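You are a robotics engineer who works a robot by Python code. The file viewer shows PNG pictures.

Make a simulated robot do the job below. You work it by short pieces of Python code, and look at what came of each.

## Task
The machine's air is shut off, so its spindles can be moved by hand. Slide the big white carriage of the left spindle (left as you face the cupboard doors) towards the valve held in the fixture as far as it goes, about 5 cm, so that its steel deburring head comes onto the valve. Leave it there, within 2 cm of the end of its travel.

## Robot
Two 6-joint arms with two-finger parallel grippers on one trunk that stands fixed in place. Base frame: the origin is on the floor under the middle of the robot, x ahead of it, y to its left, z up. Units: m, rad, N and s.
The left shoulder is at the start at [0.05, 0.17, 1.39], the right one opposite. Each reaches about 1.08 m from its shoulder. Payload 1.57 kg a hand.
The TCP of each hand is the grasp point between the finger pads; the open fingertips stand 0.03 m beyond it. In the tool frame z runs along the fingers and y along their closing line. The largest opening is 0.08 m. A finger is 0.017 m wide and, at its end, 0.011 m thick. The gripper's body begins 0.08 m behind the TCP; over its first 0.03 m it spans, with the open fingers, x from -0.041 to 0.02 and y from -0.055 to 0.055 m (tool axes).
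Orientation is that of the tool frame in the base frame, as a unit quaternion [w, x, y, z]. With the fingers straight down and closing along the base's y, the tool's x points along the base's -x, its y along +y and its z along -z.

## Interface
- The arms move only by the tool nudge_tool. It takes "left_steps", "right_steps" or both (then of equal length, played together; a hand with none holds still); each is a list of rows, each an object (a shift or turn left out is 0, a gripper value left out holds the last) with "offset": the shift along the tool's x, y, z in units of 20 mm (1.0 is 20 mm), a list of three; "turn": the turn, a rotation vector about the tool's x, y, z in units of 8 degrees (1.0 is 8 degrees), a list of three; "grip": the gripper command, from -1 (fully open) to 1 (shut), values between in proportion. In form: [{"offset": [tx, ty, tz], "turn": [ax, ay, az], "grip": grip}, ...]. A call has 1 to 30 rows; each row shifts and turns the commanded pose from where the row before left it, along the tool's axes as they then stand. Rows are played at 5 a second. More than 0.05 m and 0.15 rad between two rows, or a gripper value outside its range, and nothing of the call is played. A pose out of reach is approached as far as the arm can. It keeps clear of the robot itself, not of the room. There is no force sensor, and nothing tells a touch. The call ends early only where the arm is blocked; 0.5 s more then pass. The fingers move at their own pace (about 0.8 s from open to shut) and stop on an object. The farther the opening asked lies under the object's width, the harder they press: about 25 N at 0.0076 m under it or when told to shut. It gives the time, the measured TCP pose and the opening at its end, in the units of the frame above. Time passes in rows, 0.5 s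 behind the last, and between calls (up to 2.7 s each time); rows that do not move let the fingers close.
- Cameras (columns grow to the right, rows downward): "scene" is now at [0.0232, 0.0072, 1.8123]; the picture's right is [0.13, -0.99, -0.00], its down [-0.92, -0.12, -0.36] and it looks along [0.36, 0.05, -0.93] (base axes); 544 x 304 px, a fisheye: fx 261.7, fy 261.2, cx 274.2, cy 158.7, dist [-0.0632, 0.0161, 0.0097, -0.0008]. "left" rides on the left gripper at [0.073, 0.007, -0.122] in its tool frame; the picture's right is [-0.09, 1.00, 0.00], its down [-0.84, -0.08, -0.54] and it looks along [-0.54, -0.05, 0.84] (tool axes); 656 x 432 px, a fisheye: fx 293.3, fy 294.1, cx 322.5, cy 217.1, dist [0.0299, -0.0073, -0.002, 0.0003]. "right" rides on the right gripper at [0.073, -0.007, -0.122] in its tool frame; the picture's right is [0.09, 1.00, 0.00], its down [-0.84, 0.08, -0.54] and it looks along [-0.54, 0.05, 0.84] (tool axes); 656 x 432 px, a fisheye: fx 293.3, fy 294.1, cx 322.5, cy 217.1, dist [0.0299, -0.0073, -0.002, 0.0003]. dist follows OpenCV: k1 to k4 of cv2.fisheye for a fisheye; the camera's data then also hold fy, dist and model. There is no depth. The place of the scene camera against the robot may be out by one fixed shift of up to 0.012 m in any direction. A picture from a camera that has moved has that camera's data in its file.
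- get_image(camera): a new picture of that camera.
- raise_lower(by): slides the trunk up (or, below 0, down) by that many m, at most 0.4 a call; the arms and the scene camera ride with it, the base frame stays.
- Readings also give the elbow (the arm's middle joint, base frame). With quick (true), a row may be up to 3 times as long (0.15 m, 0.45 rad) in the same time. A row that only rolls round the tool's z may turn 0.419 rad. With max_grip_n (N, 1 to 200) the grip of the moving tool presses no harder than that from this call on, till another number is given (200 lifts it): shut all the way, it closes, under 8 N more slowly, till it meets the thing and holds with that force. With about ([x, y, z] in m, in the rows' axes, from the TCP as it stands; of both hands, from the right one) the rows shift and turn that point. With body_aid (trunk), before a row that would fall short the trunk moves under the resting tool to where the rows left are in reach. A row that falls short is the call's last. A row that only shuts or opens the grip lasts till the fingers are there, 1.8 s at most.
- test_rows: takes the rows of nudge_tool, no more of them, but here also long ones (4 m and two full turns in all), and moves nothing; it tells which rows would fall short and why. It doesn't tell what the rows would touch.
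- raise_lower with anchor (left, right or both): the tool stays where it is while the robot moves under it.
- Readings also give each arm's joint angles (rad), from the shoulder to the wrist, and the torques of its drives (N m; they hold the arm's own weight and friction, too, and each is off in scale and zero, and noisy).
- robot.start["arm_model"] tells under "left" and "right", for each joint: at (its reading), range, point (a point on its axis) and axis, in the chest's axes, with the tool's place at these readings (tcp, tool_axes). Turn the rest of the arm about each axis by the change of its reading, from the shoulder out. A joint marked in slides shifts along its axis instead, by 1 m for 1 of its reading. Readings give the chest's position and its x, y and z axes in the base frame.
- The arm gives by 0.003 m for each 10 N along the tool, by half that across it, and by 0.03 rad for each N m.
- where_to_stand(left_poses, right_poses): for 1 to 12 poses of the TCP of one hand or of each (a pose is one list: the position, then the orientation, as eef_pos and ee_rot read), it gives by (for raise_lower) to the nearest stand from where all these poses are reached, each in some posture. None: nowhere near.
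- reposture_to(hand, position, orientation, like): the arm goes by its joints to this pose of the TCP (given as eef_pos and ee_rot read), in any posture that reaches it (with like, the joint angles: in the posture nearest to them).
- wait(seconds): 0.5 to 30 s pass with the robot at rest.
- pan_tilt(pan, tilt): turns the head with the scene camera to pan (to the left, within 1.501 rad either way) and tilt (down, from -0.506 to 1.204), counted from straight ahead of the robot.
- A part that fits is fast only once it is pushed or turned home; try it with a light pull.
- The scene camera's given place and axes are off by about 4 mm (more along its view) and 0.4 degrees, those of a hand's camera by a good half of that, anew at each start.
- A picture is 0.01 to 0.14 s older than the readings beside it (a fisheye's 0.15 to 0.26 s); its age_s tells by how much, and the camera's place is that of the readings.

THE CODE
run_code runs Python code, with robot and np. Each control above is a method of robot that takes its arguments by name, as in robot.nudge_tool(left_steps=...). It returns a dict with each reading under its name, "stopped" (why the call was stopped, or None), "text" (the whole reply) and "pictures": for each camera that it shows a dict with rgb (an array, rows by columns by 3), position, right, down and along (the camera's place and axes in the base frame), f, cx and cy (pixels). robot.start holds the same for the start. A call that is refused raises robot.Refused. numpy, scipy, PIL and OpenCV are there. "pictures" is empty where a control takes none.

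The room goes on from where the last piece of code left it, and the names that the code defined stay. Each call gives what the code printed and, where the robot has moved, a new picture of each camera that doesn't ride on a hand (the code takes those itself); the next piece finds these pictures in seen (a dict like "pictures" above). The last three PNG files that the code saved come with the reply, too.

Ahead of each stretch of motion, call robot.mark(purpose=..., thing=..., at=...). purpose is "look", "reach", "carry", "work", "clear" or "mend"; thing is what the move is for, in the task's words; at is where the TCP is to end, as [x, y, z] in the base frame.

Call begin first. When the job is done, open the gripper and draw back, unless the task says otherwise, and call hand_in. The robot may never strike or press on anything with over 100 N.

Request:
begin()

```text
The code runs in /workdir/runs/start0.
clock: 0.0
left_eef_pos: [0.793, 0.1706, 1.1687]
left_ee_rot: [0.001, 0.0, 1.0, 0.001]
left_opening: 0.0802
left_joint angles: [0.0, 0.0, 0.185, 0.157, 0.0, -1.569, 0.0]
left_joint torques: [0.12, -0.01, -0.39, 0.08, 0.0, -0.02, 0.02]
left_elbow: [0.6908, 0.1673, 1.3908]
right_eef_pos: [0.7029, -0.3997, 1.1686]
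right_ee_rot: [-0.001, -0.001, 1.0, -0.001]
right_opening: 0.08
right_joint angles: [0.339, 0.0, 0.133, 0.159, 0.0, -1.571, -0.339]
right_joint torques: [-0.15, 0.06, 0.17, -0.07, -0.01, 0.0, 0.01]
right_elbow: [0.6059, -0.3662, 1.3899]
trunk travel left (down, up): [-0.895, 0.075]
chest position: [0.0016, 0.0002, 1.3904]
chest axes: [[1.0, 0.0, -0.0017], [0.0, 1.0, 0.0003], [0.0017, -0.0003, 1.0]]
head pan, tilt: [0.129, 1.201]
at 0 s; pictures: scene
```

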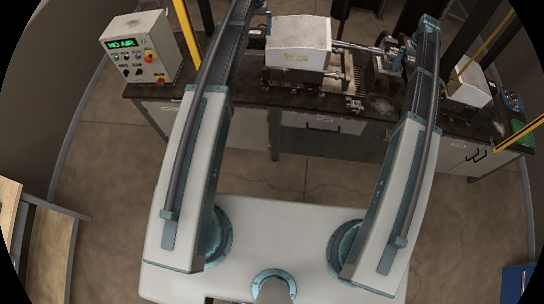

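```python
from PIL import Image
import json
print(robot.start.keys())
print(robot.start['arm_model'])
P={}
for c in ['scene','left','right']:
    r=robot.get_image(camera=c)
    p=r['pictures'][c]; P[c]=p
    print(c,{k:v for k,v in p.items() if k!='rgb'})
    im=Image.fromarray(p['rgb']); im=im.resize((im.width*2,im.height*2),Image.LANCZOS); im.save(f'{c}0.png')
```

```text
dict_keys(['stopped', 'text', 'clock', 'left_eef_pos', 'left_ee_rot', 'left_opening', 'left_joint angles', 'left_joint torques', 'left_elbow', 'right_eef_pos', 'right_ee_rot', 'right_opening', 'right_joint angles', 'right_joint torques', 'right_elbow', 'trunk travel left (down, up)', 'chest position', 'chest axes', 'head pan, tilt', 'pictures', 'arm_model'])
{'left': {'at': [-0.00017, 0.0, 0.18466, 0.15691, -0.00017, -1.56888, 0.00035], 'range': [[-1.8675, 1.8675], [0.0, 0.0], [0.0, 0.24435], [0.0, 0.24435], [-2.86234, 2.86234], [-2.00713, 2.00713], [-3.00197, 3.00197]], 'point': [[0.0479, 0.1704, -0.1093], [0.0477, 0.1705, 0.0007], [0.5124, 0.1704, 0.0015], [0.6892, 0.1704, 0.0018], [0.6892, 0.1704, 0.0018], [0.7892, 0.1704, 0.002], [0.7894, 0.1704, -0.063]], 'axis': [[-0.0017, 0.0003, 1.0], [0.0, 0.0, 0.0], [1.0, -0.0001, 0.0017], [1.0, -0.0001, 0.0017], [-1.0, 0.0001, -0.0017], [-0.0001, -1.0, 0.0001], [-0.0035, 0.0001, 1.0]], 'slides': [False, False, True, True, False, False, False], 'tcp': [0.79, 0.1704, -0.218], 'tool_axes': [[-1.0, -0.0002, -0.0035], [-0.0002, 1.0, -0.0001], [0.0035, -0.0001, -1.0]]}, 'right': {'at': [0.33877, 0.00017, 0.13212, 0.15848, 0.00017, -1.57027, -0.33877], 'range': [[-1.8675, 1.8675], [0.0, 0.0], [0.0, 0.24435], [0.0, 0.24435], [-2.86234, 2.86234], [-2.00713, 2.00713], [-3.00197, 3.00197]], 'point': [[0.0479, -0.1696, -0.1091], [0.0477, -0.1695, 0.0009], [0.4364, -0.3065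, 0.0016], [0.6048, -0.3659, 0.0019], [0.6048, -0.3659, 0.0019], [0.6992, -0.3991, 0.002], [0.6993, -0.3991, -0.063]], 'axis': [[0.0017, -0.0003, -1.0], [0.0, 0.0, 0.0], [0.9431, -0.3324, 0.0017], [0.9431, -0.3324, 0.0017], [0.9431, -0.3324, 0.0017], [-0.3324, -0.9431, -0.0004], [0.0023, -0.0004, -1.0]], 'slides': [False, False, True, True, False, False, False], 'tcp': [0.6997, -0.3992, -0.218], 'tool_axes': [[-1.0, 0.0, -0.0023], [0.0, 1.0, -0.0004], [0.0023, -0.0004, -1.0]]}}
scene {'position': array([0.0232, 0.0072, 1.8123]), 'right': array([ 1.286e-01, -9.917e-01, -6.000e-04]), 'down': array([-0.9249, -0.1197, -0.3609]), 'along': array([ 0.3578,  0.0469, -0.9326]), 'f': 261.7, 'cx': 274.2, 'cy': 158.7, 'fy': 261.2, 'dist': array([-0.0632,  0.0161,  0.0097, -0.0008]), 'model': 'fisheye', 'age_s': 0.189}
left {'position': array([0.7212, 0.1755, 1.2903]), 'right': array([9.040e-02, 9.959e-01, 7.000e-04]), 'down': array([ 0.8368, -0.0763,  0.542 ]), 'along': array([ 0.5399, -0.0484, -0.8403]), 'f': 293.3, 'cx': 322.5, 'cy': 217.1, 'fy': 294.1, 'dist': array([ 0.0299, -0.0073, -0.002 ,  0.0003]), 'model': 'fisheye', 'age_s': 0.221}
right {'position': array([ 0.6317, -0.4077,  1.2905]), 'right': array([-9.01e-02,  9.96e-01,  9.00e-04]), 'down': array([0.8375, 0.0752, 0.5413]), 'along': array([ 0.539 ,  0.0496, -0.8408]), 'f': 293.3, 'cx': 322.5, 'cy': 217.1, 'fy': 294.1, 'dist': array([ 0.0299, -0.0073, -0.002 ,  0.0003]), 'model': 'fisheye', 'age_s': 0.173}
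at 0 s; pictures: scene0.png, left0.png, right0.png
```

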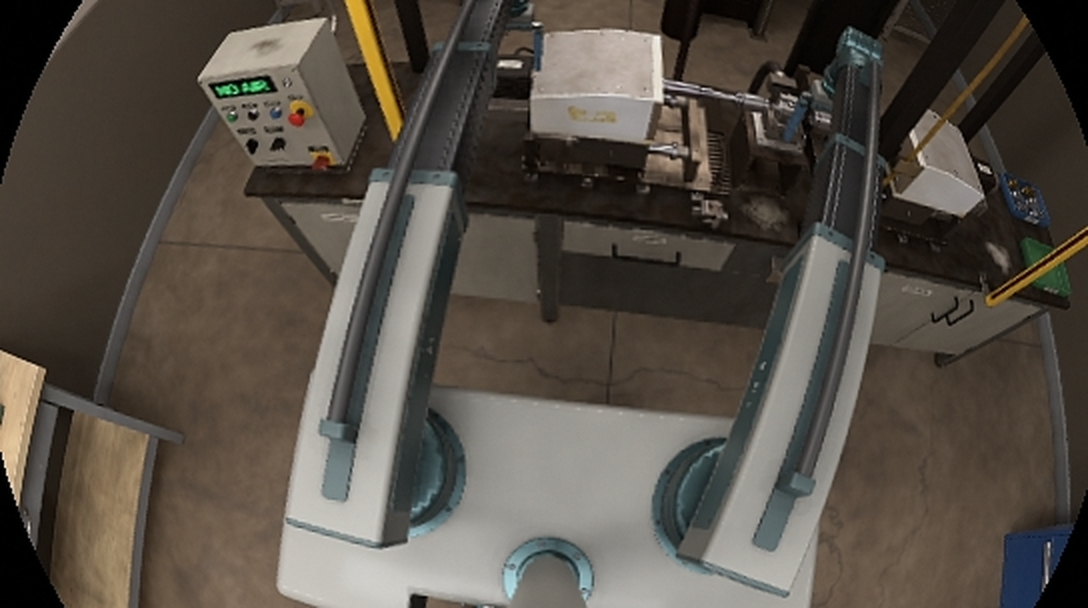

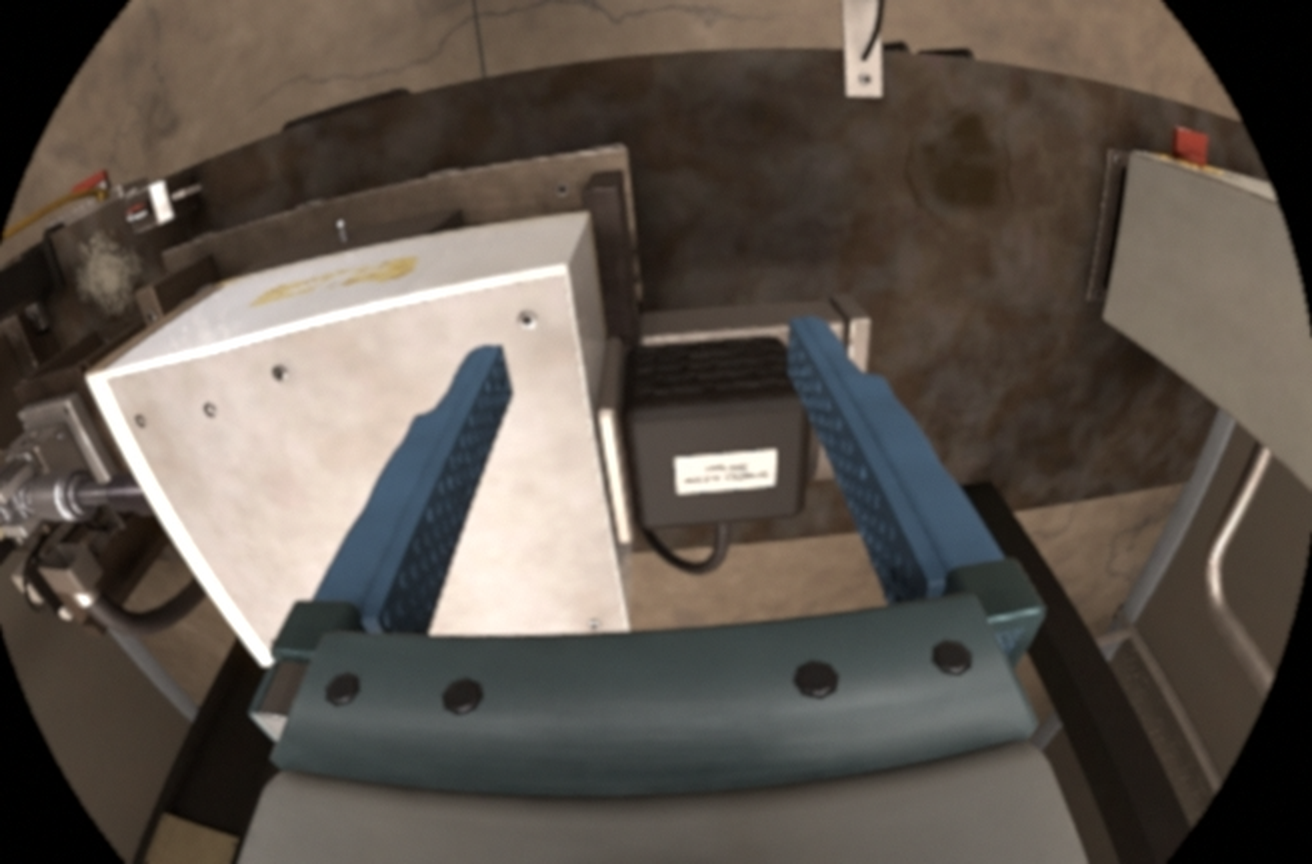

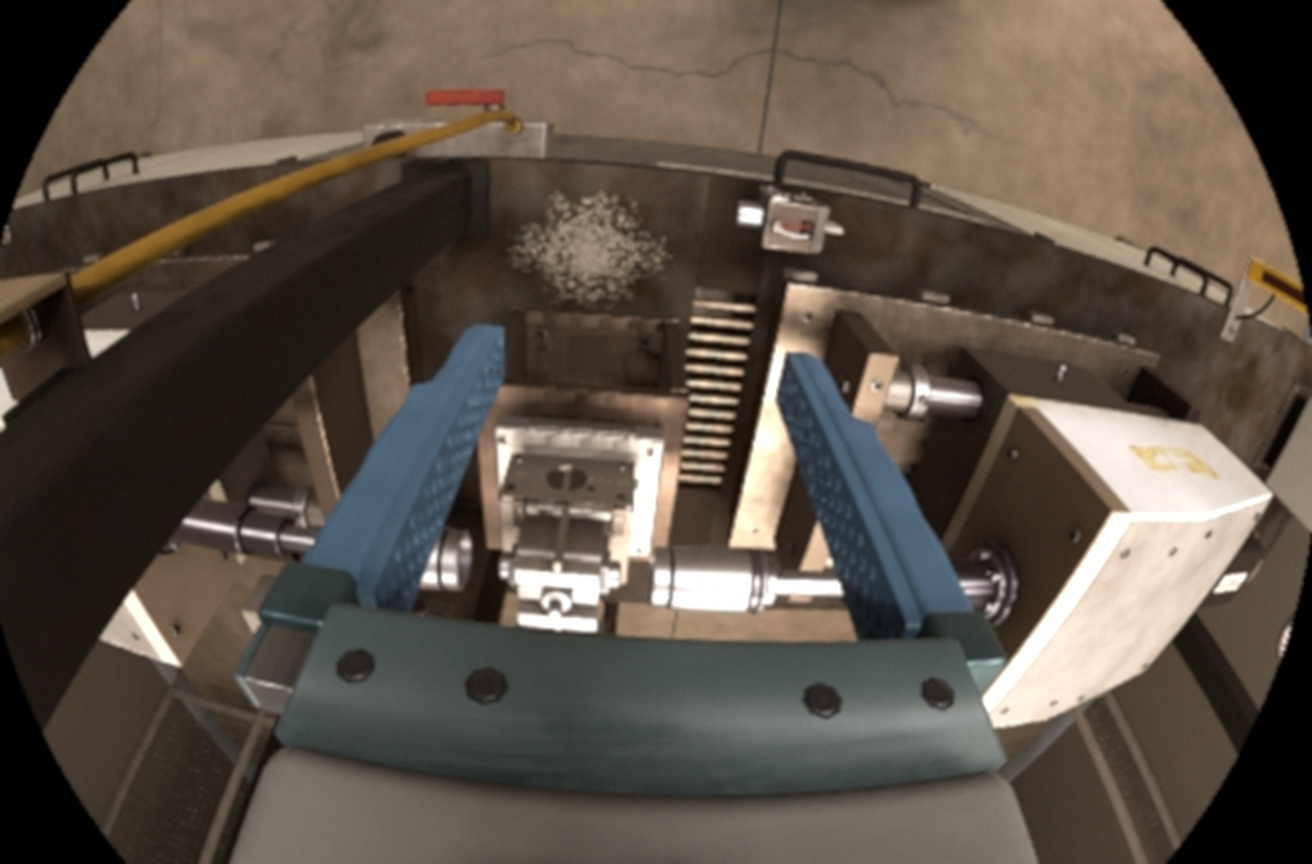

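```python
import cv2
def ray(p,u,v):
    K=np.array([[p['f'],0,p['cx']],[0,p['fy'],p['cy']],[0,0,1]])
    xd=(u-p['cx'])/p['f']; yd=(v-p['cy'])/p['fy']; td=np.hypot(xd,yd); t=td; k=p['dist']
    for i in range(30):
        f=t*(1+k[0]*t**2+k[1]*t**4+k[2]*t**6+k[3]*t**8)-td
        df=1+3*k[0]*t**2+5*k[1]*t**4+7*k[2]*t**6+9*k[3]*t**8
        t-=f/df
    s=np.sin(t)/max(td,1e-9)
    d=xd*s*np.array(p['right'])+yd*s*np.array(p['down'])+np.cos(t)*np.array(p['along'])
    return np.array(p['position']),d/np.linalg.norm(d)
def proj(p,X):
    d=np.array(X)-p['position']; x=d@p['right'];y=d@p['down'];z=d@p['along']
    r=np.hypot(x,y); t=np.arctan2(r,z); k=p['dist']
    td=t*(1+k[0]*t**2+k[1]*t**4+k[2]*t**6+k[3]*t**8)
    return np.array([p['cx']+p['f']*td*x/r,p['cy']+p['fy']*td*y/r])
def tri(obs,s=2):
    A=np.zeros((3,3));b=np.zeros(3);R=[]
    for p,u,v in obs:
        o,d=ray(p,(u+.5)/s-.5,(v+.5)/s-.5); M=np.eye(3)-np.outer(d,d);A+=M;b+=M@o;R.append((o,M))
    X=np.linalg.solve(A,b)
    return X.round(4),[round(float(np.linalg.norm(M@(X-o))),4) for o,M in R]
def onz(p,u,v,z,s=2):
    o,d=ray(p,(u+.5)/s-.5,(v+.5)/s-.5); return (o+d*(z-o[2])/d[2]).round(4)
S,L,Rr=P['scene'],P['left'],P['right']
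print('NLT',tri([(L,568,268),(Rr,1270,493),(S,531,96)]))
print('NRT',tri([(L,90,375),(Rr,1118,512),(S,661,100)]))
print('FRT',tri([(L,268,668),(Rr,992,727),(S,660,35)]))
print('NLB',tri([(L,588,212),(Rr,1200,424),(S,531,132)]))
print('NRB',tri([(L,220,283),(Rr,1015,398),(S,652,140)]))
def crop(p,box,s,name):
    im=Image.fromarray(p['rgb']).crop(box); im.resize((im.width*s,im.height*s),Image.BICUBIC).save(name)
crop(S,(220,0,440,130),6,'a.png')
crop(L,(240,60,460,330),4,'b.png')
crop(Rr,(230,130,656,380),3,'c.png')
```

```text
NLT (array([0.7887, 0.1403, 1.058 ]), [0.003, 0.0028, 0.0032])
NRT (array([ 0.7862, -0.1187,  1.0917]), [0.0022, 0.0021, 0.0026])
FRT (array([ 0.9988, -0.1081,  1.1033]), [0.0057, 0.0047, 0.0074])
NLB (array([0.7862, 0.141 , 0.9488]), [0.0046, 0.0042, 0.0058])
NRB (array([ 0.7862, -0.1202,  0.9615]), [0.0024, 0.0022, 0.0027])
at 0 s; pictures: a.png, b.png, c.png
```

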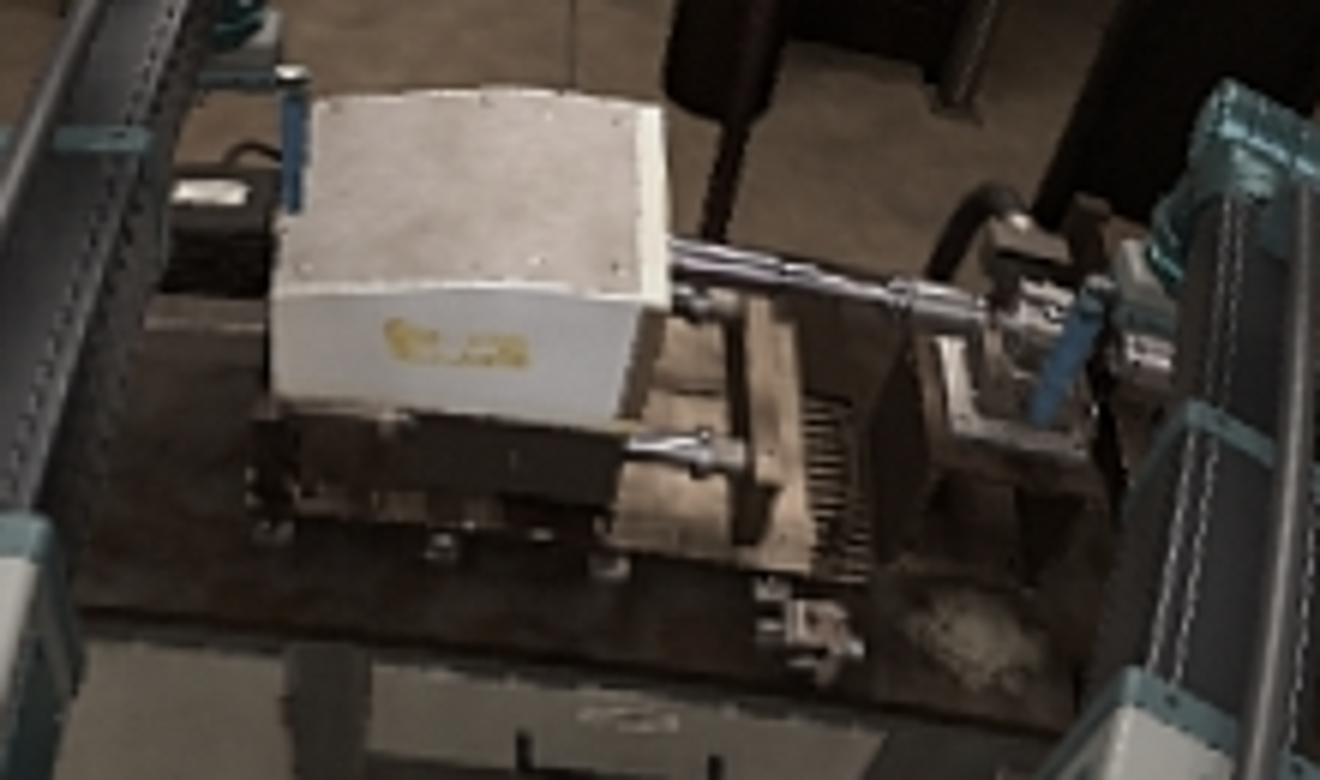

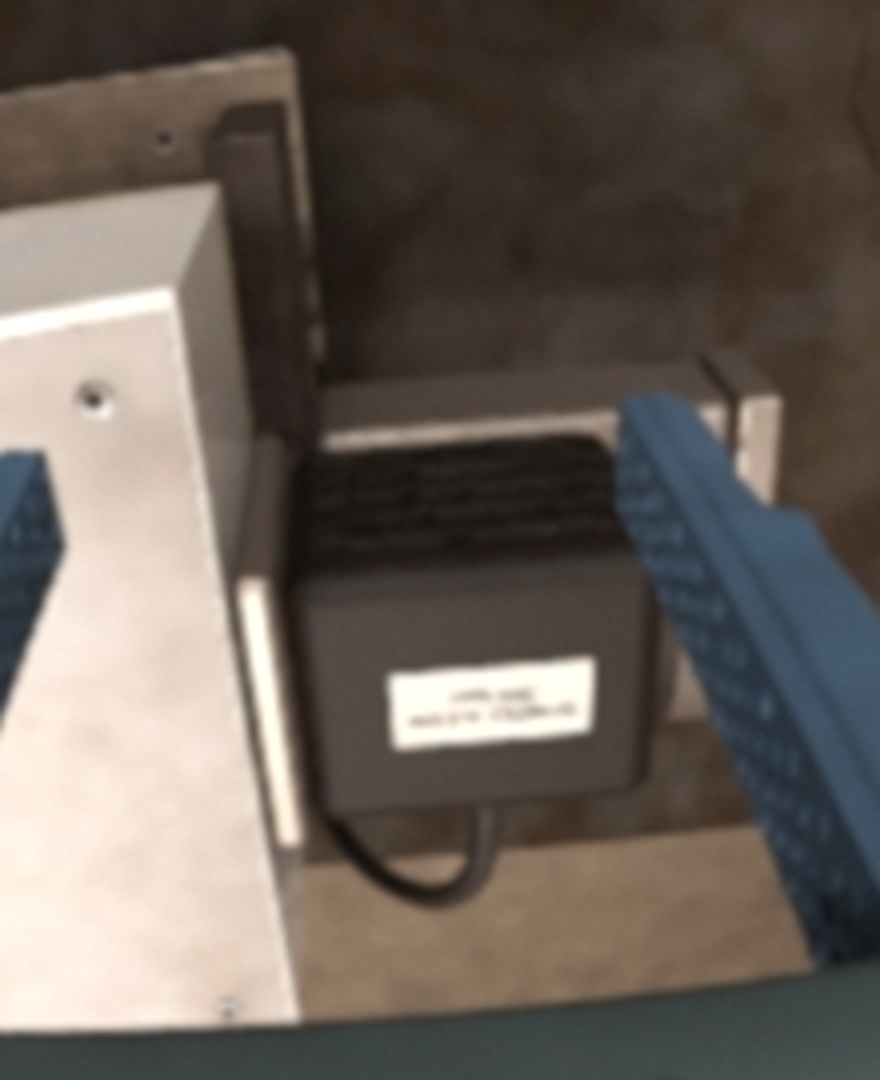

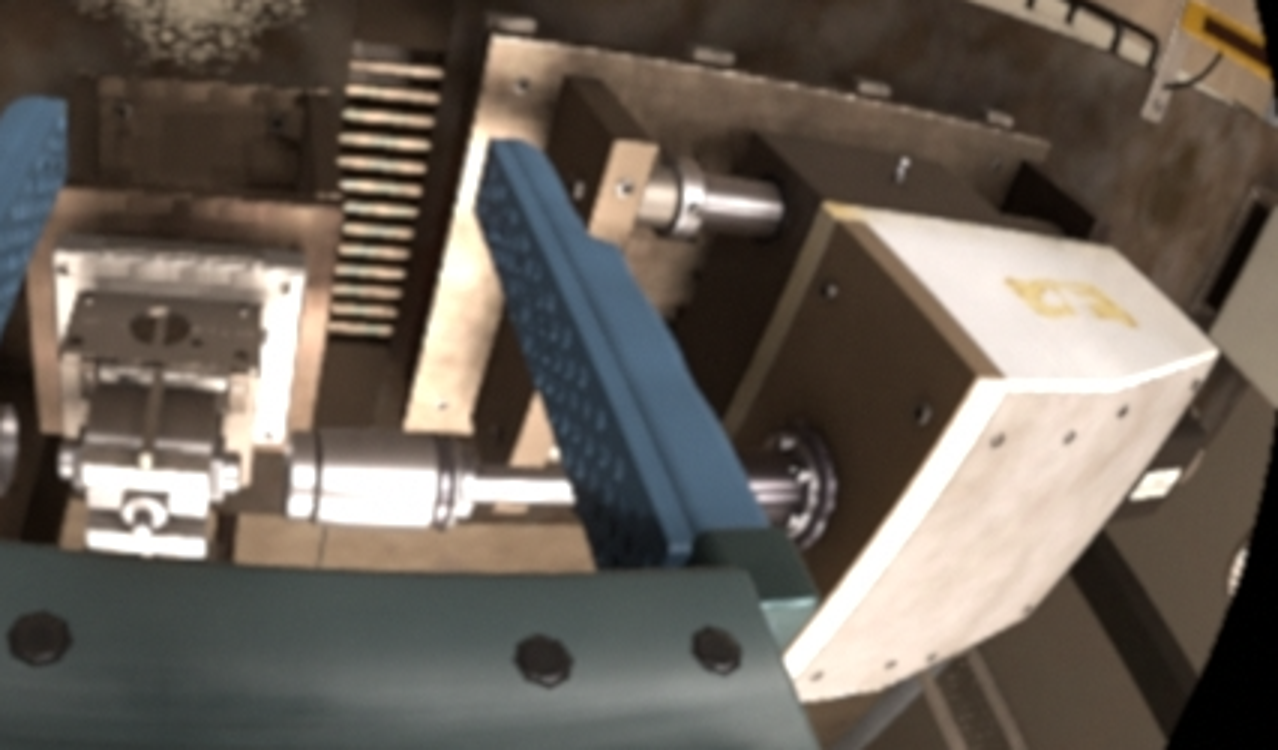

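```python
print('label',tri([(L,726,470),(Rr,1229,582),(S,510,63)]))
print('label L,S',tri([(L,726,470),(S,510,63)]))
def ony(p,u,v,y,s=2):
    o,d=ray(p,(u+.5)/s-.5,(v+.5)/s-.5); return (o+d*(y-o[1])/d[1]).round(4)
def onx(p,u,v,x,s=2):
    o,d=ray(p,(u+.5)/s-.5,(v+.5)/s-.5); return (o+d*(x-o[0])/d[0]).round(4)
# b.png -> 2x coordinates
fb=lambda u,v:(480+u/2,120+v/2)
for z in (1.02,1.035,1.05):
    print(z,'flange top near',onz(L,*fb(255,580),z),'far',onz(L,*fb(290,845),z),'motor',onz(L,*fb(305,590),z),onz(L,*fb(645,570),z),onz(L,*fb(645,780),z))
print('top-left edge',onz(L,568,268,1.058),onz(L,629,630,1.058))
print('top near', onz(L,568,268,1.058),'bottom',onx(L,588,212,0.787))
fa=lambda u,v:(440+u/3,v/3)
fc=lambda u,v:(460+u/1.5,260+v/1.5)
print('collar',tri([(S,*fa(703,450)),(Rr,*fc(690,200))]))
print('bar at block',tri([(S,*fa(628,445)),(Rr,*fc(778,207))]))
print('head tip',tri([(S,*fa(985,315)),(Rr,*fc(290,478))]))
print('screw1',tri([(L,527,319),(S,*fa(303,267)),(Rr,*fc(1195,385))]))
print('screw2',tri([(L,280,373),(S,*fa(472,255)),(Rr,*fc(1122,411))]))
print('screw3',tri([(L,209,409),(S,*fa(541,262)),(Rr,*fc(1070,437))]))
print('screw4',tri([(L,140,420),(S,*fa(615,267)),(Rr,*fc(997,440))]))
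print('screw far left',tri([(L,594,624),(S,*fa(334,105))]))
crop(Rr,(410,150,540,240),9,'a.png')
crop(Rr,(230,230,420,330),7,'b.png')
crop(S,(230,5,300,90),12,'c.png')
```

```text
label (array([0.9056, 0.2045, 1.0468]), [0.0039, 0.0036, 0.0041])
label L,S (array([0.8945, 0.2029, 1.0562]), [0.0031, 0.0031])
1.02 flange top near [0.8774 0.1411 1.02  ] far [0.9739 0.1398 1.02  ] motor [0.8817 0.1541 1.02  ] [0.8836 0.2466 1.02  ] [0.9585 0.2513 1.02  ]
1.035 flange top near [0.8687 0.143  1.035 ] far [0.9599 0.1418 1.035 ] motor [0.8728 0.1553 1.035 ] [0.8745 0.2426 1.035 ] [0.9453 0.2471 1.035 ]
1.05 flange top near [0.8601 0.1449 1.05  ] far [0.9458 0.1438 1.05  ] motor [0.8639 0.1565 1.05  ] [0.8655 0.2387 1.05  ] [0.9321 0.2428 1.05  ]
top-left edge [0.7871 0.1379 1.058 ] [1.0142 0.1387 1.058 ]
top near [0.7871 0.1379 1.058 ] bottom [0.787  0.1355 0.9398]
collar (array([ 0.8132, -0.1767,  0.914 ]), [0.0024, 0.0024])
bar at block (array([ 0.8114, -0.1188,  0.9104]), [0.0037, 0.0037])
head tip (array([ 0.897 , -0.3786,  1.0381]), [0.0012, 0.0012])
screw1 (array([0.8062, 0.1217, 1.0659]), [0.0032, 0.0042, 0.004])
screw2 (array([0.8071, 0.0098, 1.0884]), [0.0025, 0.0022, 0.0022])
screw3 (array([ 0.8144, -0.0363,  1.0918]), [0.0025, 0.0062, 0.0043])
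screw4 (array([ 0.8156, -0.0884,  1.0926]), [0.0039, 0.0057, 0.004])
screw far left (array([0.9707, 0.1249, 1.0865]), [0.0005, 0.0005])
at 0 s; pictures: a.png, b.png, c.png
```

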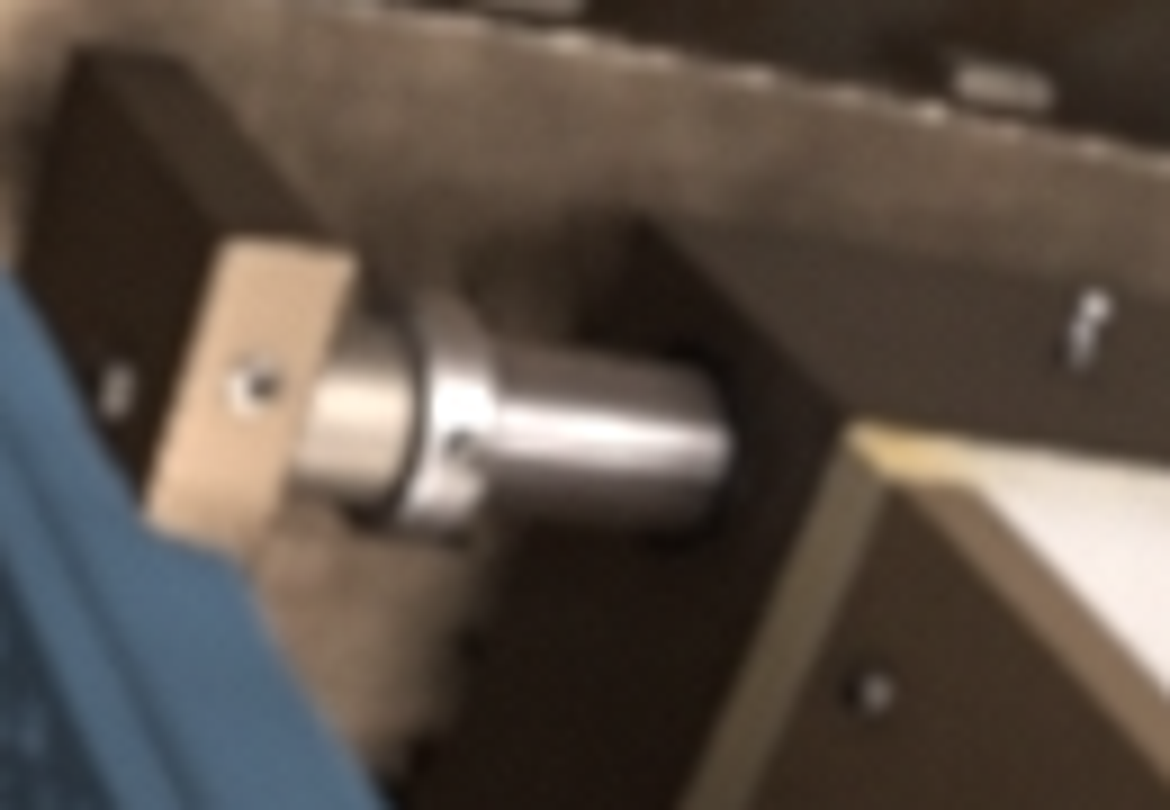

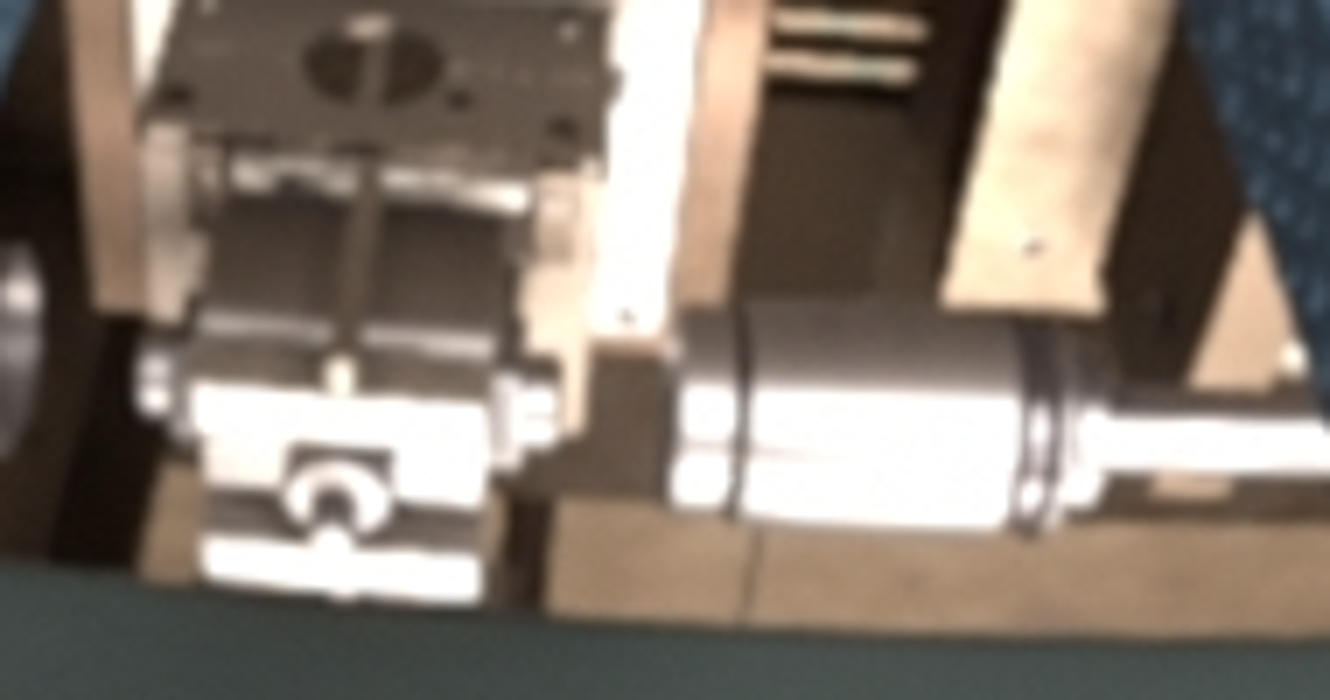

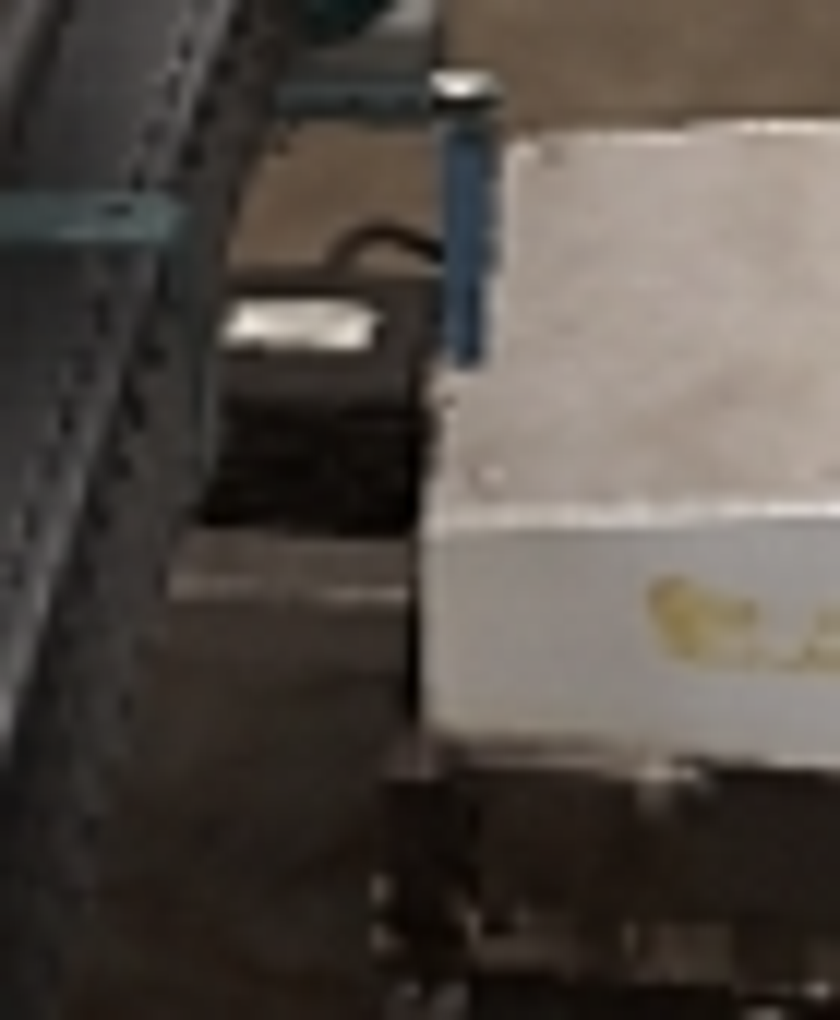

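```python
r=robot.test_rows(left_steps=[{"offset":[-1.25,0,0],"grip":1},{"offset":[0,0,2]},{"offset":[0,0,2]},{"offset":[0,0,2]},{"offset":[0,-3.5,0]}])
print(r['text'])
print(robot.where_to_stand(left_poses=[[0.818,0.17,1.05,0,0,1,0],[0.818,0.10,1.05,0,0,1,0]])['text'])
print('chips',tri([(Rr,588,248),(S,765,210)]))
print('switch',tri([(Rr,795,225),(S,712,210)]))
print('fixture corner',tri([(Rr,660,430),(S,*fa(965,435))]))
for z in (0.82,0.85): print('post',onz(Rr,490,235,z),onz(Rr,490,160,z),'hose',onz(Rr,510,120,z))
for X in ([0.703,-0.4,1.02],[0.703,-0.455,1.02],[0.703,-0.345,1.02],[0.63,-0.41,1.1]): print(X,proj(Rr,X)*2,proj(S,X)*2)
print('left tip', proj(L,[0.818,0.17,1.02])*2)
```

```text
left hand would fall short: row 2, 3, 4, 5 (row 2: the arm can't take that pose from this posture; short by 0.039 m and 0.0 rad; no clear posture reaches the last pose from here; with body_aid the robot looks for a place from which the rows are in reach)
by: None
chips (array([ 0.7665, -0.4418,  0.7963]), [0.0036, 0.0036])
switch (array([ 0.7158, -0.2827,  0.8344]), [0.0026, 0.0026])
fixture corner (array([ 0.8381, -0.3795,  0.9591]), [0.0014, 0.0014])
post [ 0.751  -0.5246  0.82  ] [ 0.6888 -0.525   0.82  ] hose [ 0.6564 -0.5097  0.82  ]
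post [ 0.7434 -0.5172  0.85  ] [ 0.6851 -0.5175  0.85  ] hose [ 0.6549 -0.5032  0.85  ]
[0.703, -0.4, 1.02] [647.14037725 249.64789677] [785.46743787 175.89644178]
[0.703, -0.455, 1.02] [530.61633885 241.68793522] [808.06379106 181.00800316]
[0.703, -0.345, 1.02] [761.97074556 261.79687561] [761.88007645 170.86889228]
[0.63, -0.41, 1.1] [637.40301369  88.74493196] [809.12997395 182.98995729]
left tip [651.36538284 299.50950333]
at 0 s; pictures: scene
```

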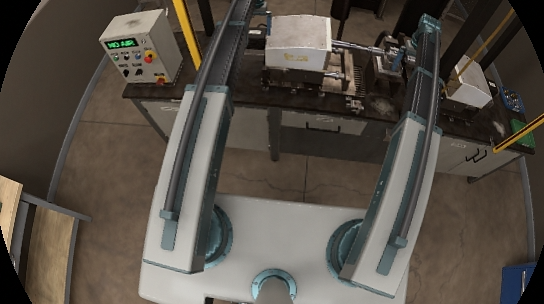

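```python
print(robot.test_rows(left_steps=[{"offset":[-1.25,0,0],"grip":1},{"offset":[0,-4,0]}])['text'])
for uv in [(400,145),(300,175),(200,225),(90,280)]: print('hose',onx(Rr,*uv,0.65),onx(Rr,*uv,0.62))
robot.mark(purpose="reach",thing="white carriage of the left spindle",at=[0.818,0.168,1.049])
r=robot.nudge_tool(left_steps=[{"offset":[-0.25,-0.03,0],"grip":1}]*5)
print(r['text'])
L1=robot.get_image(camera='left')['pictures']['left']
im=Image.fromarray(L1['rgb']).resize((1312,864),Image.LANCZOS); im.save('a.png')
```

```text
every row is in reach
hose [ 0.65   -0.4879  1.0957] [ 0.62   -0.3564  1.415 ]
hose [ 0.65   -0.4892  1.1586] [ 0.62   -0.3556  1.3748]
hose [ 0.65   -0.4805  1.2079] [ 0.62   -0.3612  1.3433]
hose [ 0.65   -0.4806  1.2342] [ 0.62   -0.3611  1.3265]
clock: 2.1
left_eef_pos: [0.818, 0.166, 1.1682]
left_ee_rot: [-0.001, 0.0, 1.0, 0.0]
left_opening: 0.0001
left_joint angles: [-0.003, 0.0, 0.197, 0.169, -0.002, -1.573, 0.005]
left_joint torques: [0.44, -0.02, 0.15, -0.27, 0.0, -0.03, 0.0]
left_elbow: [0.7157, 0.1667, 1.3893]
right_eef_pos: [0.703, -0.3997, 1.1686]
right_ee_rot: [-0.001, -0.001, 1.0, -0.001]
right_opening: 0.08
right_joint angles: [0.339, 0.0, 0.133, 0.159, 0.0, -1.571, -0.339]
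right_joint torques: [-0.16, 0.07, -0.13, -0.21, -0.01, 0.0, 0.01]
right_elbow: [0.6059, -0.3662, 1.3899]
left joints allow a turn about the tool's z of: [2.967, -2.967]
trunk travel left (down, up): [-0.895, 0.075]
chest position: [0.0016, 0.0002, 1.3904]
chest axes: [[1.0, 0.0, -0.0017], [0.0, 1.0, 0.0003], [0.0017, -0.0003, 1.0]]
head pan, tilt: [0.129, 1.201]
at 2 s; pictures: scene, a.png
```

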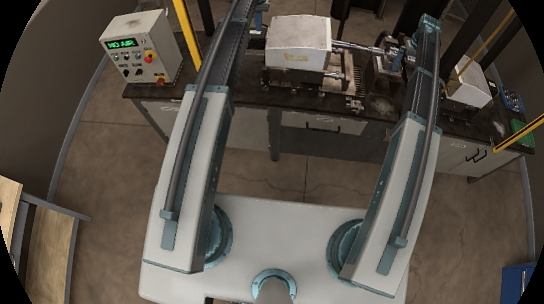

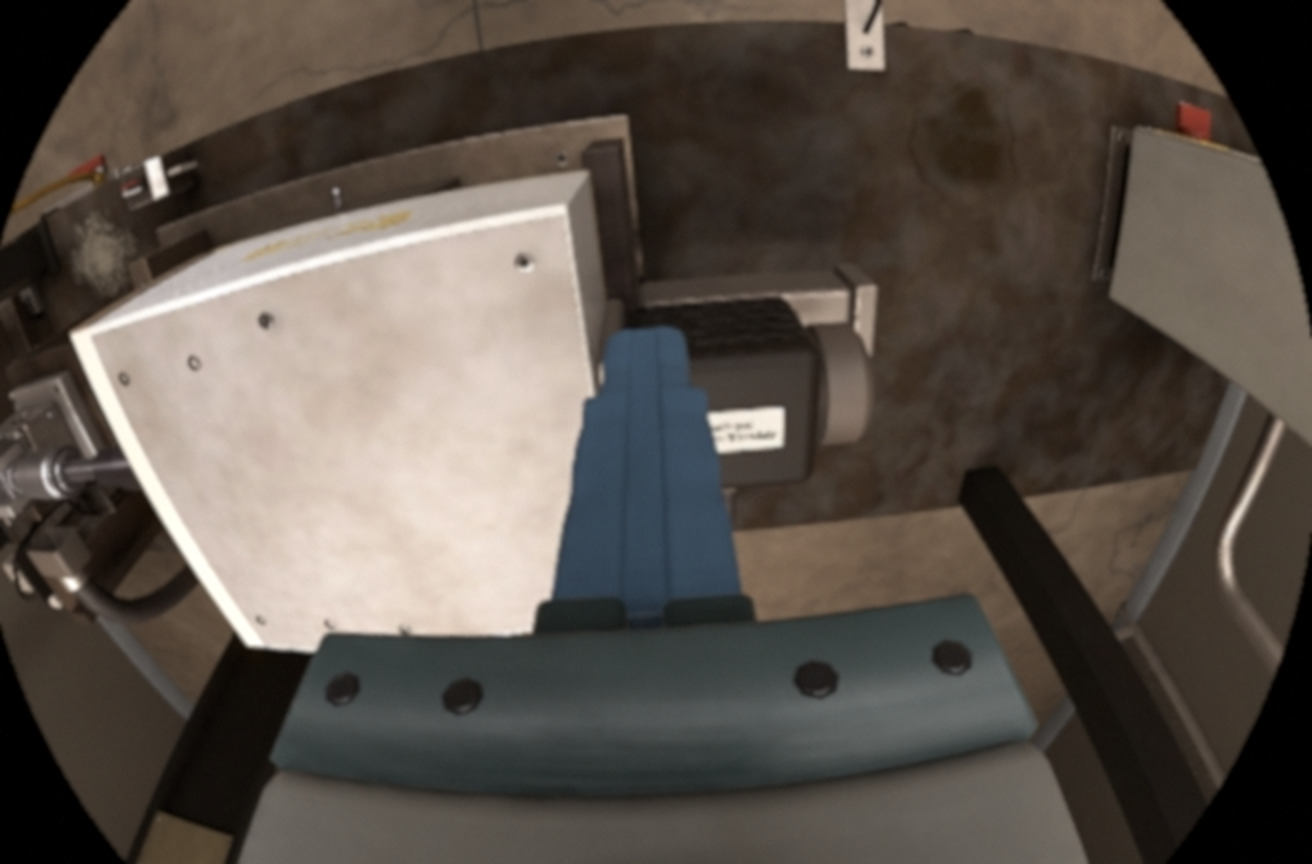

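```python
print('NLT',tri([(L,568,268),(L1,567,207),(Rr,1270,493)]))
print('screw',tri([(L,527,319),(L1,523,262)]))
sc=np.array([(893,175),(915,147),(945,110),(985,65),(1025,20)],float)
ts=np.linspace(0,4,161); pts=np.c_[np.interp(ts,range(5),sc[:,0]),np.interp(ts,range(5),sc[:,1])]
for uv in [(480,120),(400,145),(300,178),(200,225),(90,280)]:
    best=min((tri([(Rr,*uv),(S,*q)])+(q,) for q in pts),key=lambda t:t[1][0]); print(uv,best)
crop(seen['scene'],(380,0,544,150),6,'a.png')
```

```text
NLT (array([0.7869, 0.1378, 1.0589]), [0.0002, 0.0036, 0.0038])
screw (array([0.7954, 0.125 , 1.0903]), [0.0001, 0.0001])
(480, 120) (array([ 0.6055, -0.4683,  1.2328]), [0.0528, 0.0528], array([893., 175.]))
(400, 145) (array([ 0.6177, -0.488 ,  1.2086]), [0.0489, 0.0489], array([893., 175.]))
(300, 178) (array([ 0.6403, -0.5273,  1.1694]), [0.0398, 0.0398], array([893., 175.]))
(200, 225) (array([ 0.67  , -0.5806,  1.1305]), [0.0239, 0.0239], array([893., 175.]))
(90, 280) (array([ 0.6827, -0.6113,  1.1328]), [0.0004, 0.0004], array([893., 175.]))
at 2 s; pictures: a.png
```

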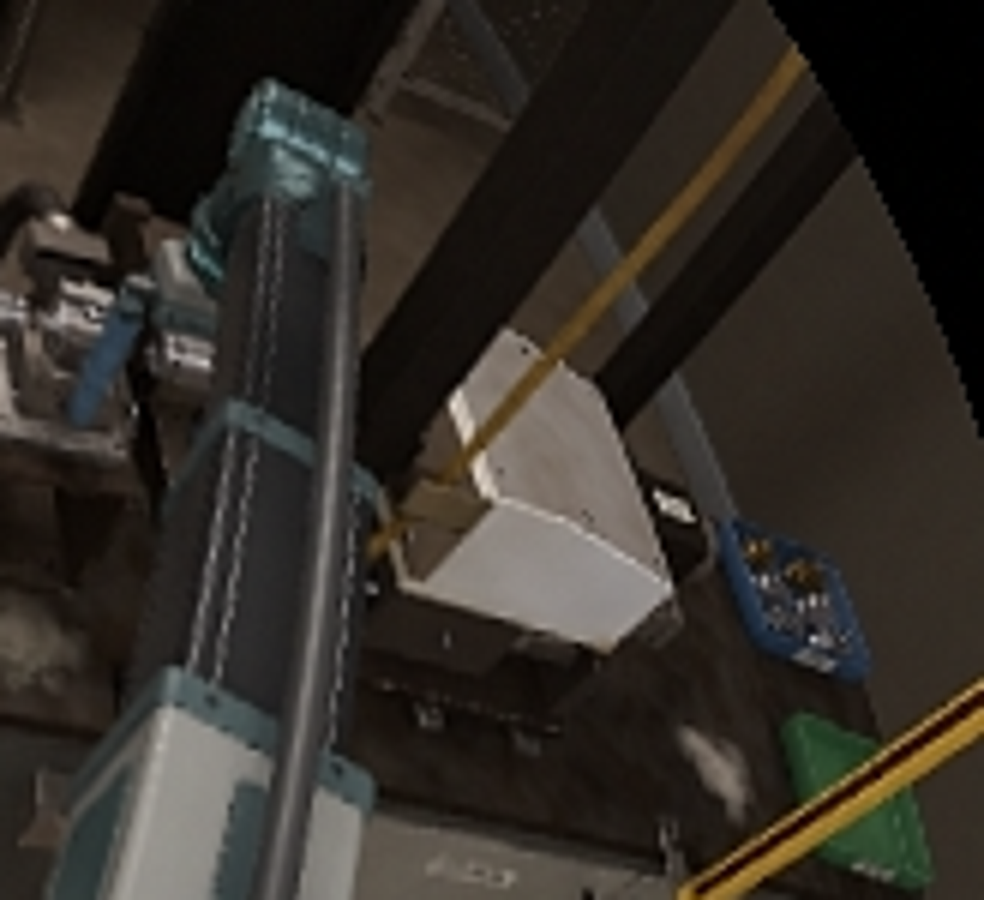

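```python
robot.mark(purpose="reach",thing="white carriage of the left spindle",at=[0.818,0.166,1.048])
r=robot.raise_lower(by=-0.12)
print(r['text'])
def snap():
    return {c:robot.get_image(camera=c)['pictures'][c] for c in ['scene','left','right']}
def save2(p,name): 
    im=Image.fromarray(p['rgb']); im.resize((im.width*2,im.height*2),Image.LANCZOS).save(name)
P2=snap()
save2(P2['left'],'a.png');save2(P2['right'],'b.png');save2(P2['scene'],'c.png')
```

```text
clock: 3.8
left_eef_pos: [0.8176, 0.1666, 1.0476]
left_ee_rot: [-0.002, 0.0, 1.0, 0.0]
left_opening: 0.0001
left_joint angles: [-0.003, 0.0, 0.197, 0.169, -0.002, -1.573, 0.003]
left_joint torques: [0.1, -0.01, -0.71, -0.58, -0.04, -0.05, 0.03]
left_elbow: [0.7123, 0.1701, 1.2682]
right_eef_pos: [0.7036, -0.3999, 1.0463]
right_ee_rot: [-0.001, -0.001, 1.0, -0.001]
right_opening: 0.08
right_joint angles: [0.339, 0.0, 0.133, 0.159, 0.0, -1.571, -0.339]
right_joint torques: [0.36, 0.08, -0.1, -0.58, -0.05, -0.02, -0.03]
right_elbow: [0.6038, -0.3689, 1.2675]
trunk travel left (down, up): [-0.775, 0.195]
chest position: [0.0025, -0.0015, 1.268]
chest axes: [[1.0, 0.0, -0.0021], [0.0, 1.0, 0.0004], [0.0021, -0.0004, 1.0]]
head pan, tilt: [0.129, 1.201]
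at 4 s; pictures: scene, a.png, b.png, c.png
```

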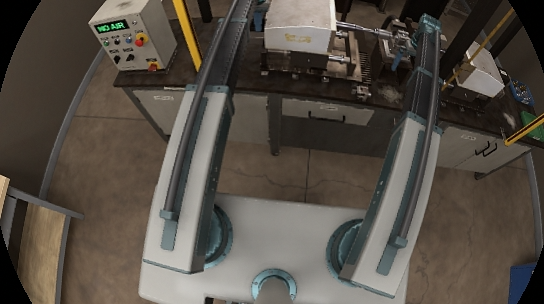

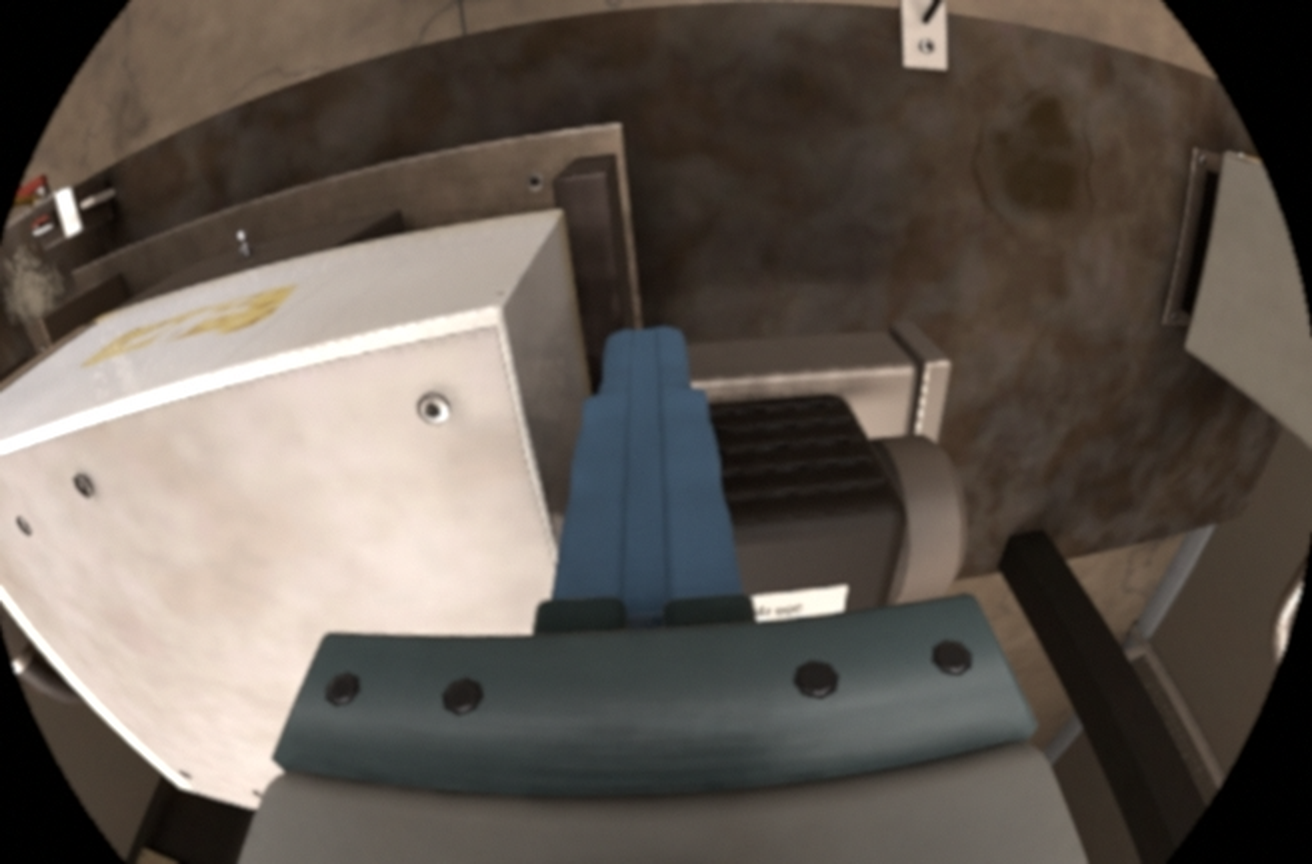

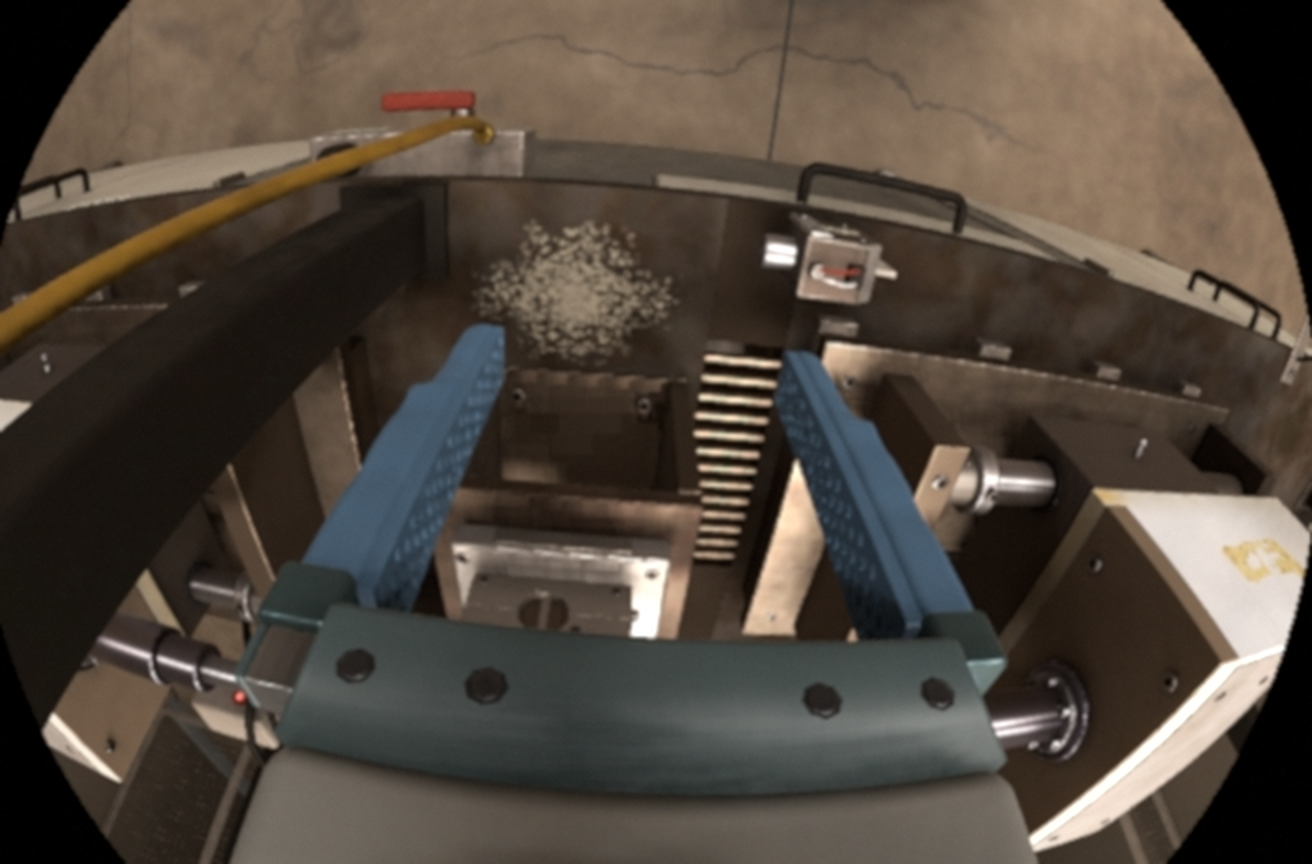

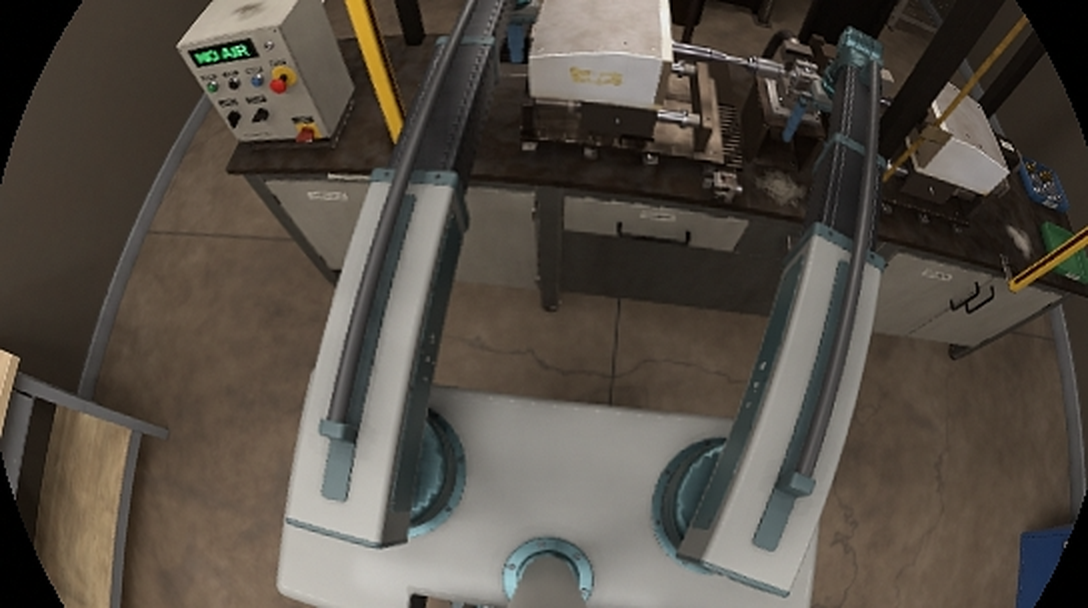

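```python
print('NLT',tri([(L,568,268),(P2['left'],501,310)]),'screw',tri([(L,527,319),(P2['left'],433,408)]))
R2=P2['right']
print('R screwA',tri([(Rr,1013,454),(R2,1095,564)]),'screwB',tri([(Rr,1075,536),(R2,1171,681)]))
robot.mark(purpose="work",thing="white carriage of the left spindle",at=[0.818,0.111,1.048])
r=robot.nudge_tool(left_steps=[{"offset":[0,-0.25,0]}]*11)
print(r['text'])
P3=snap()
save2(P3['left'],'a.png');save2(P3['right'],'b.png');crop(P3['scene'],(220,0,440,130),6,'c.png')
```

```text
NLT (array([0.7949, 0.1324, 1.0266]), [0.0011, 0.0011]) screw (array([0.8131, 0.1127, 1.0419]), [0.0004, 0.0004])
R screwA (array([ 0.8345, -0.1006,  0.9612]), [0.0005, 0.0005]) screwB (array([ 0.8337, -0.1022,  1.0582]), [0.0009, 0.0009])
clock: 6.3
left_eef_pos: [0.8185, 0.1239, 1.0482]
left_ee_rot: [-0.003, -0.002, 1.0, 0.001]
left_opening: 0.0001
left_joint angles: [-0.063, 0.0, 0.197, 0.171, -0.002, -1.574, 0.068]
left_joint torques: [-17.05, -0.02, -0.71, -0.78, 4.7, -0.15, 0.08]
left_elbow: [0.717, 0.1318, 1.2698]
right_eef_pos: [0.7042, -0.3974, 1.0503]
right_ee_rot: [-0.001, -0.001, 1.0, -0.001]
right_opening: 0.08
right_joint angles: [0.339, 0.0, 0.133, 0.159, 0.0, -1.571, -0.339]
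right_joint torques: [-0.13, 0.05, 0.03, -0.14, -0.01, 0.0, 0.01]
right_elbow: [0.6083, -0.3619, 1.2704]
left joints allow a turn about the tool's z of: [2.967, -2.793]
trunk travel left (down, up): [-0.775, 0.195]
chest position: [0.0019, 0.0021, 1.2692]
chest axes: [[1.0, 0.0003, -0.0015], [-0.0003, 1.0, -0.0018], [0.0015, 0.0018, 1.0]]
head pan, tilt: [0.129, 1.201]
at 6 s; pictures: scene, a.png, b.png, c.png
```

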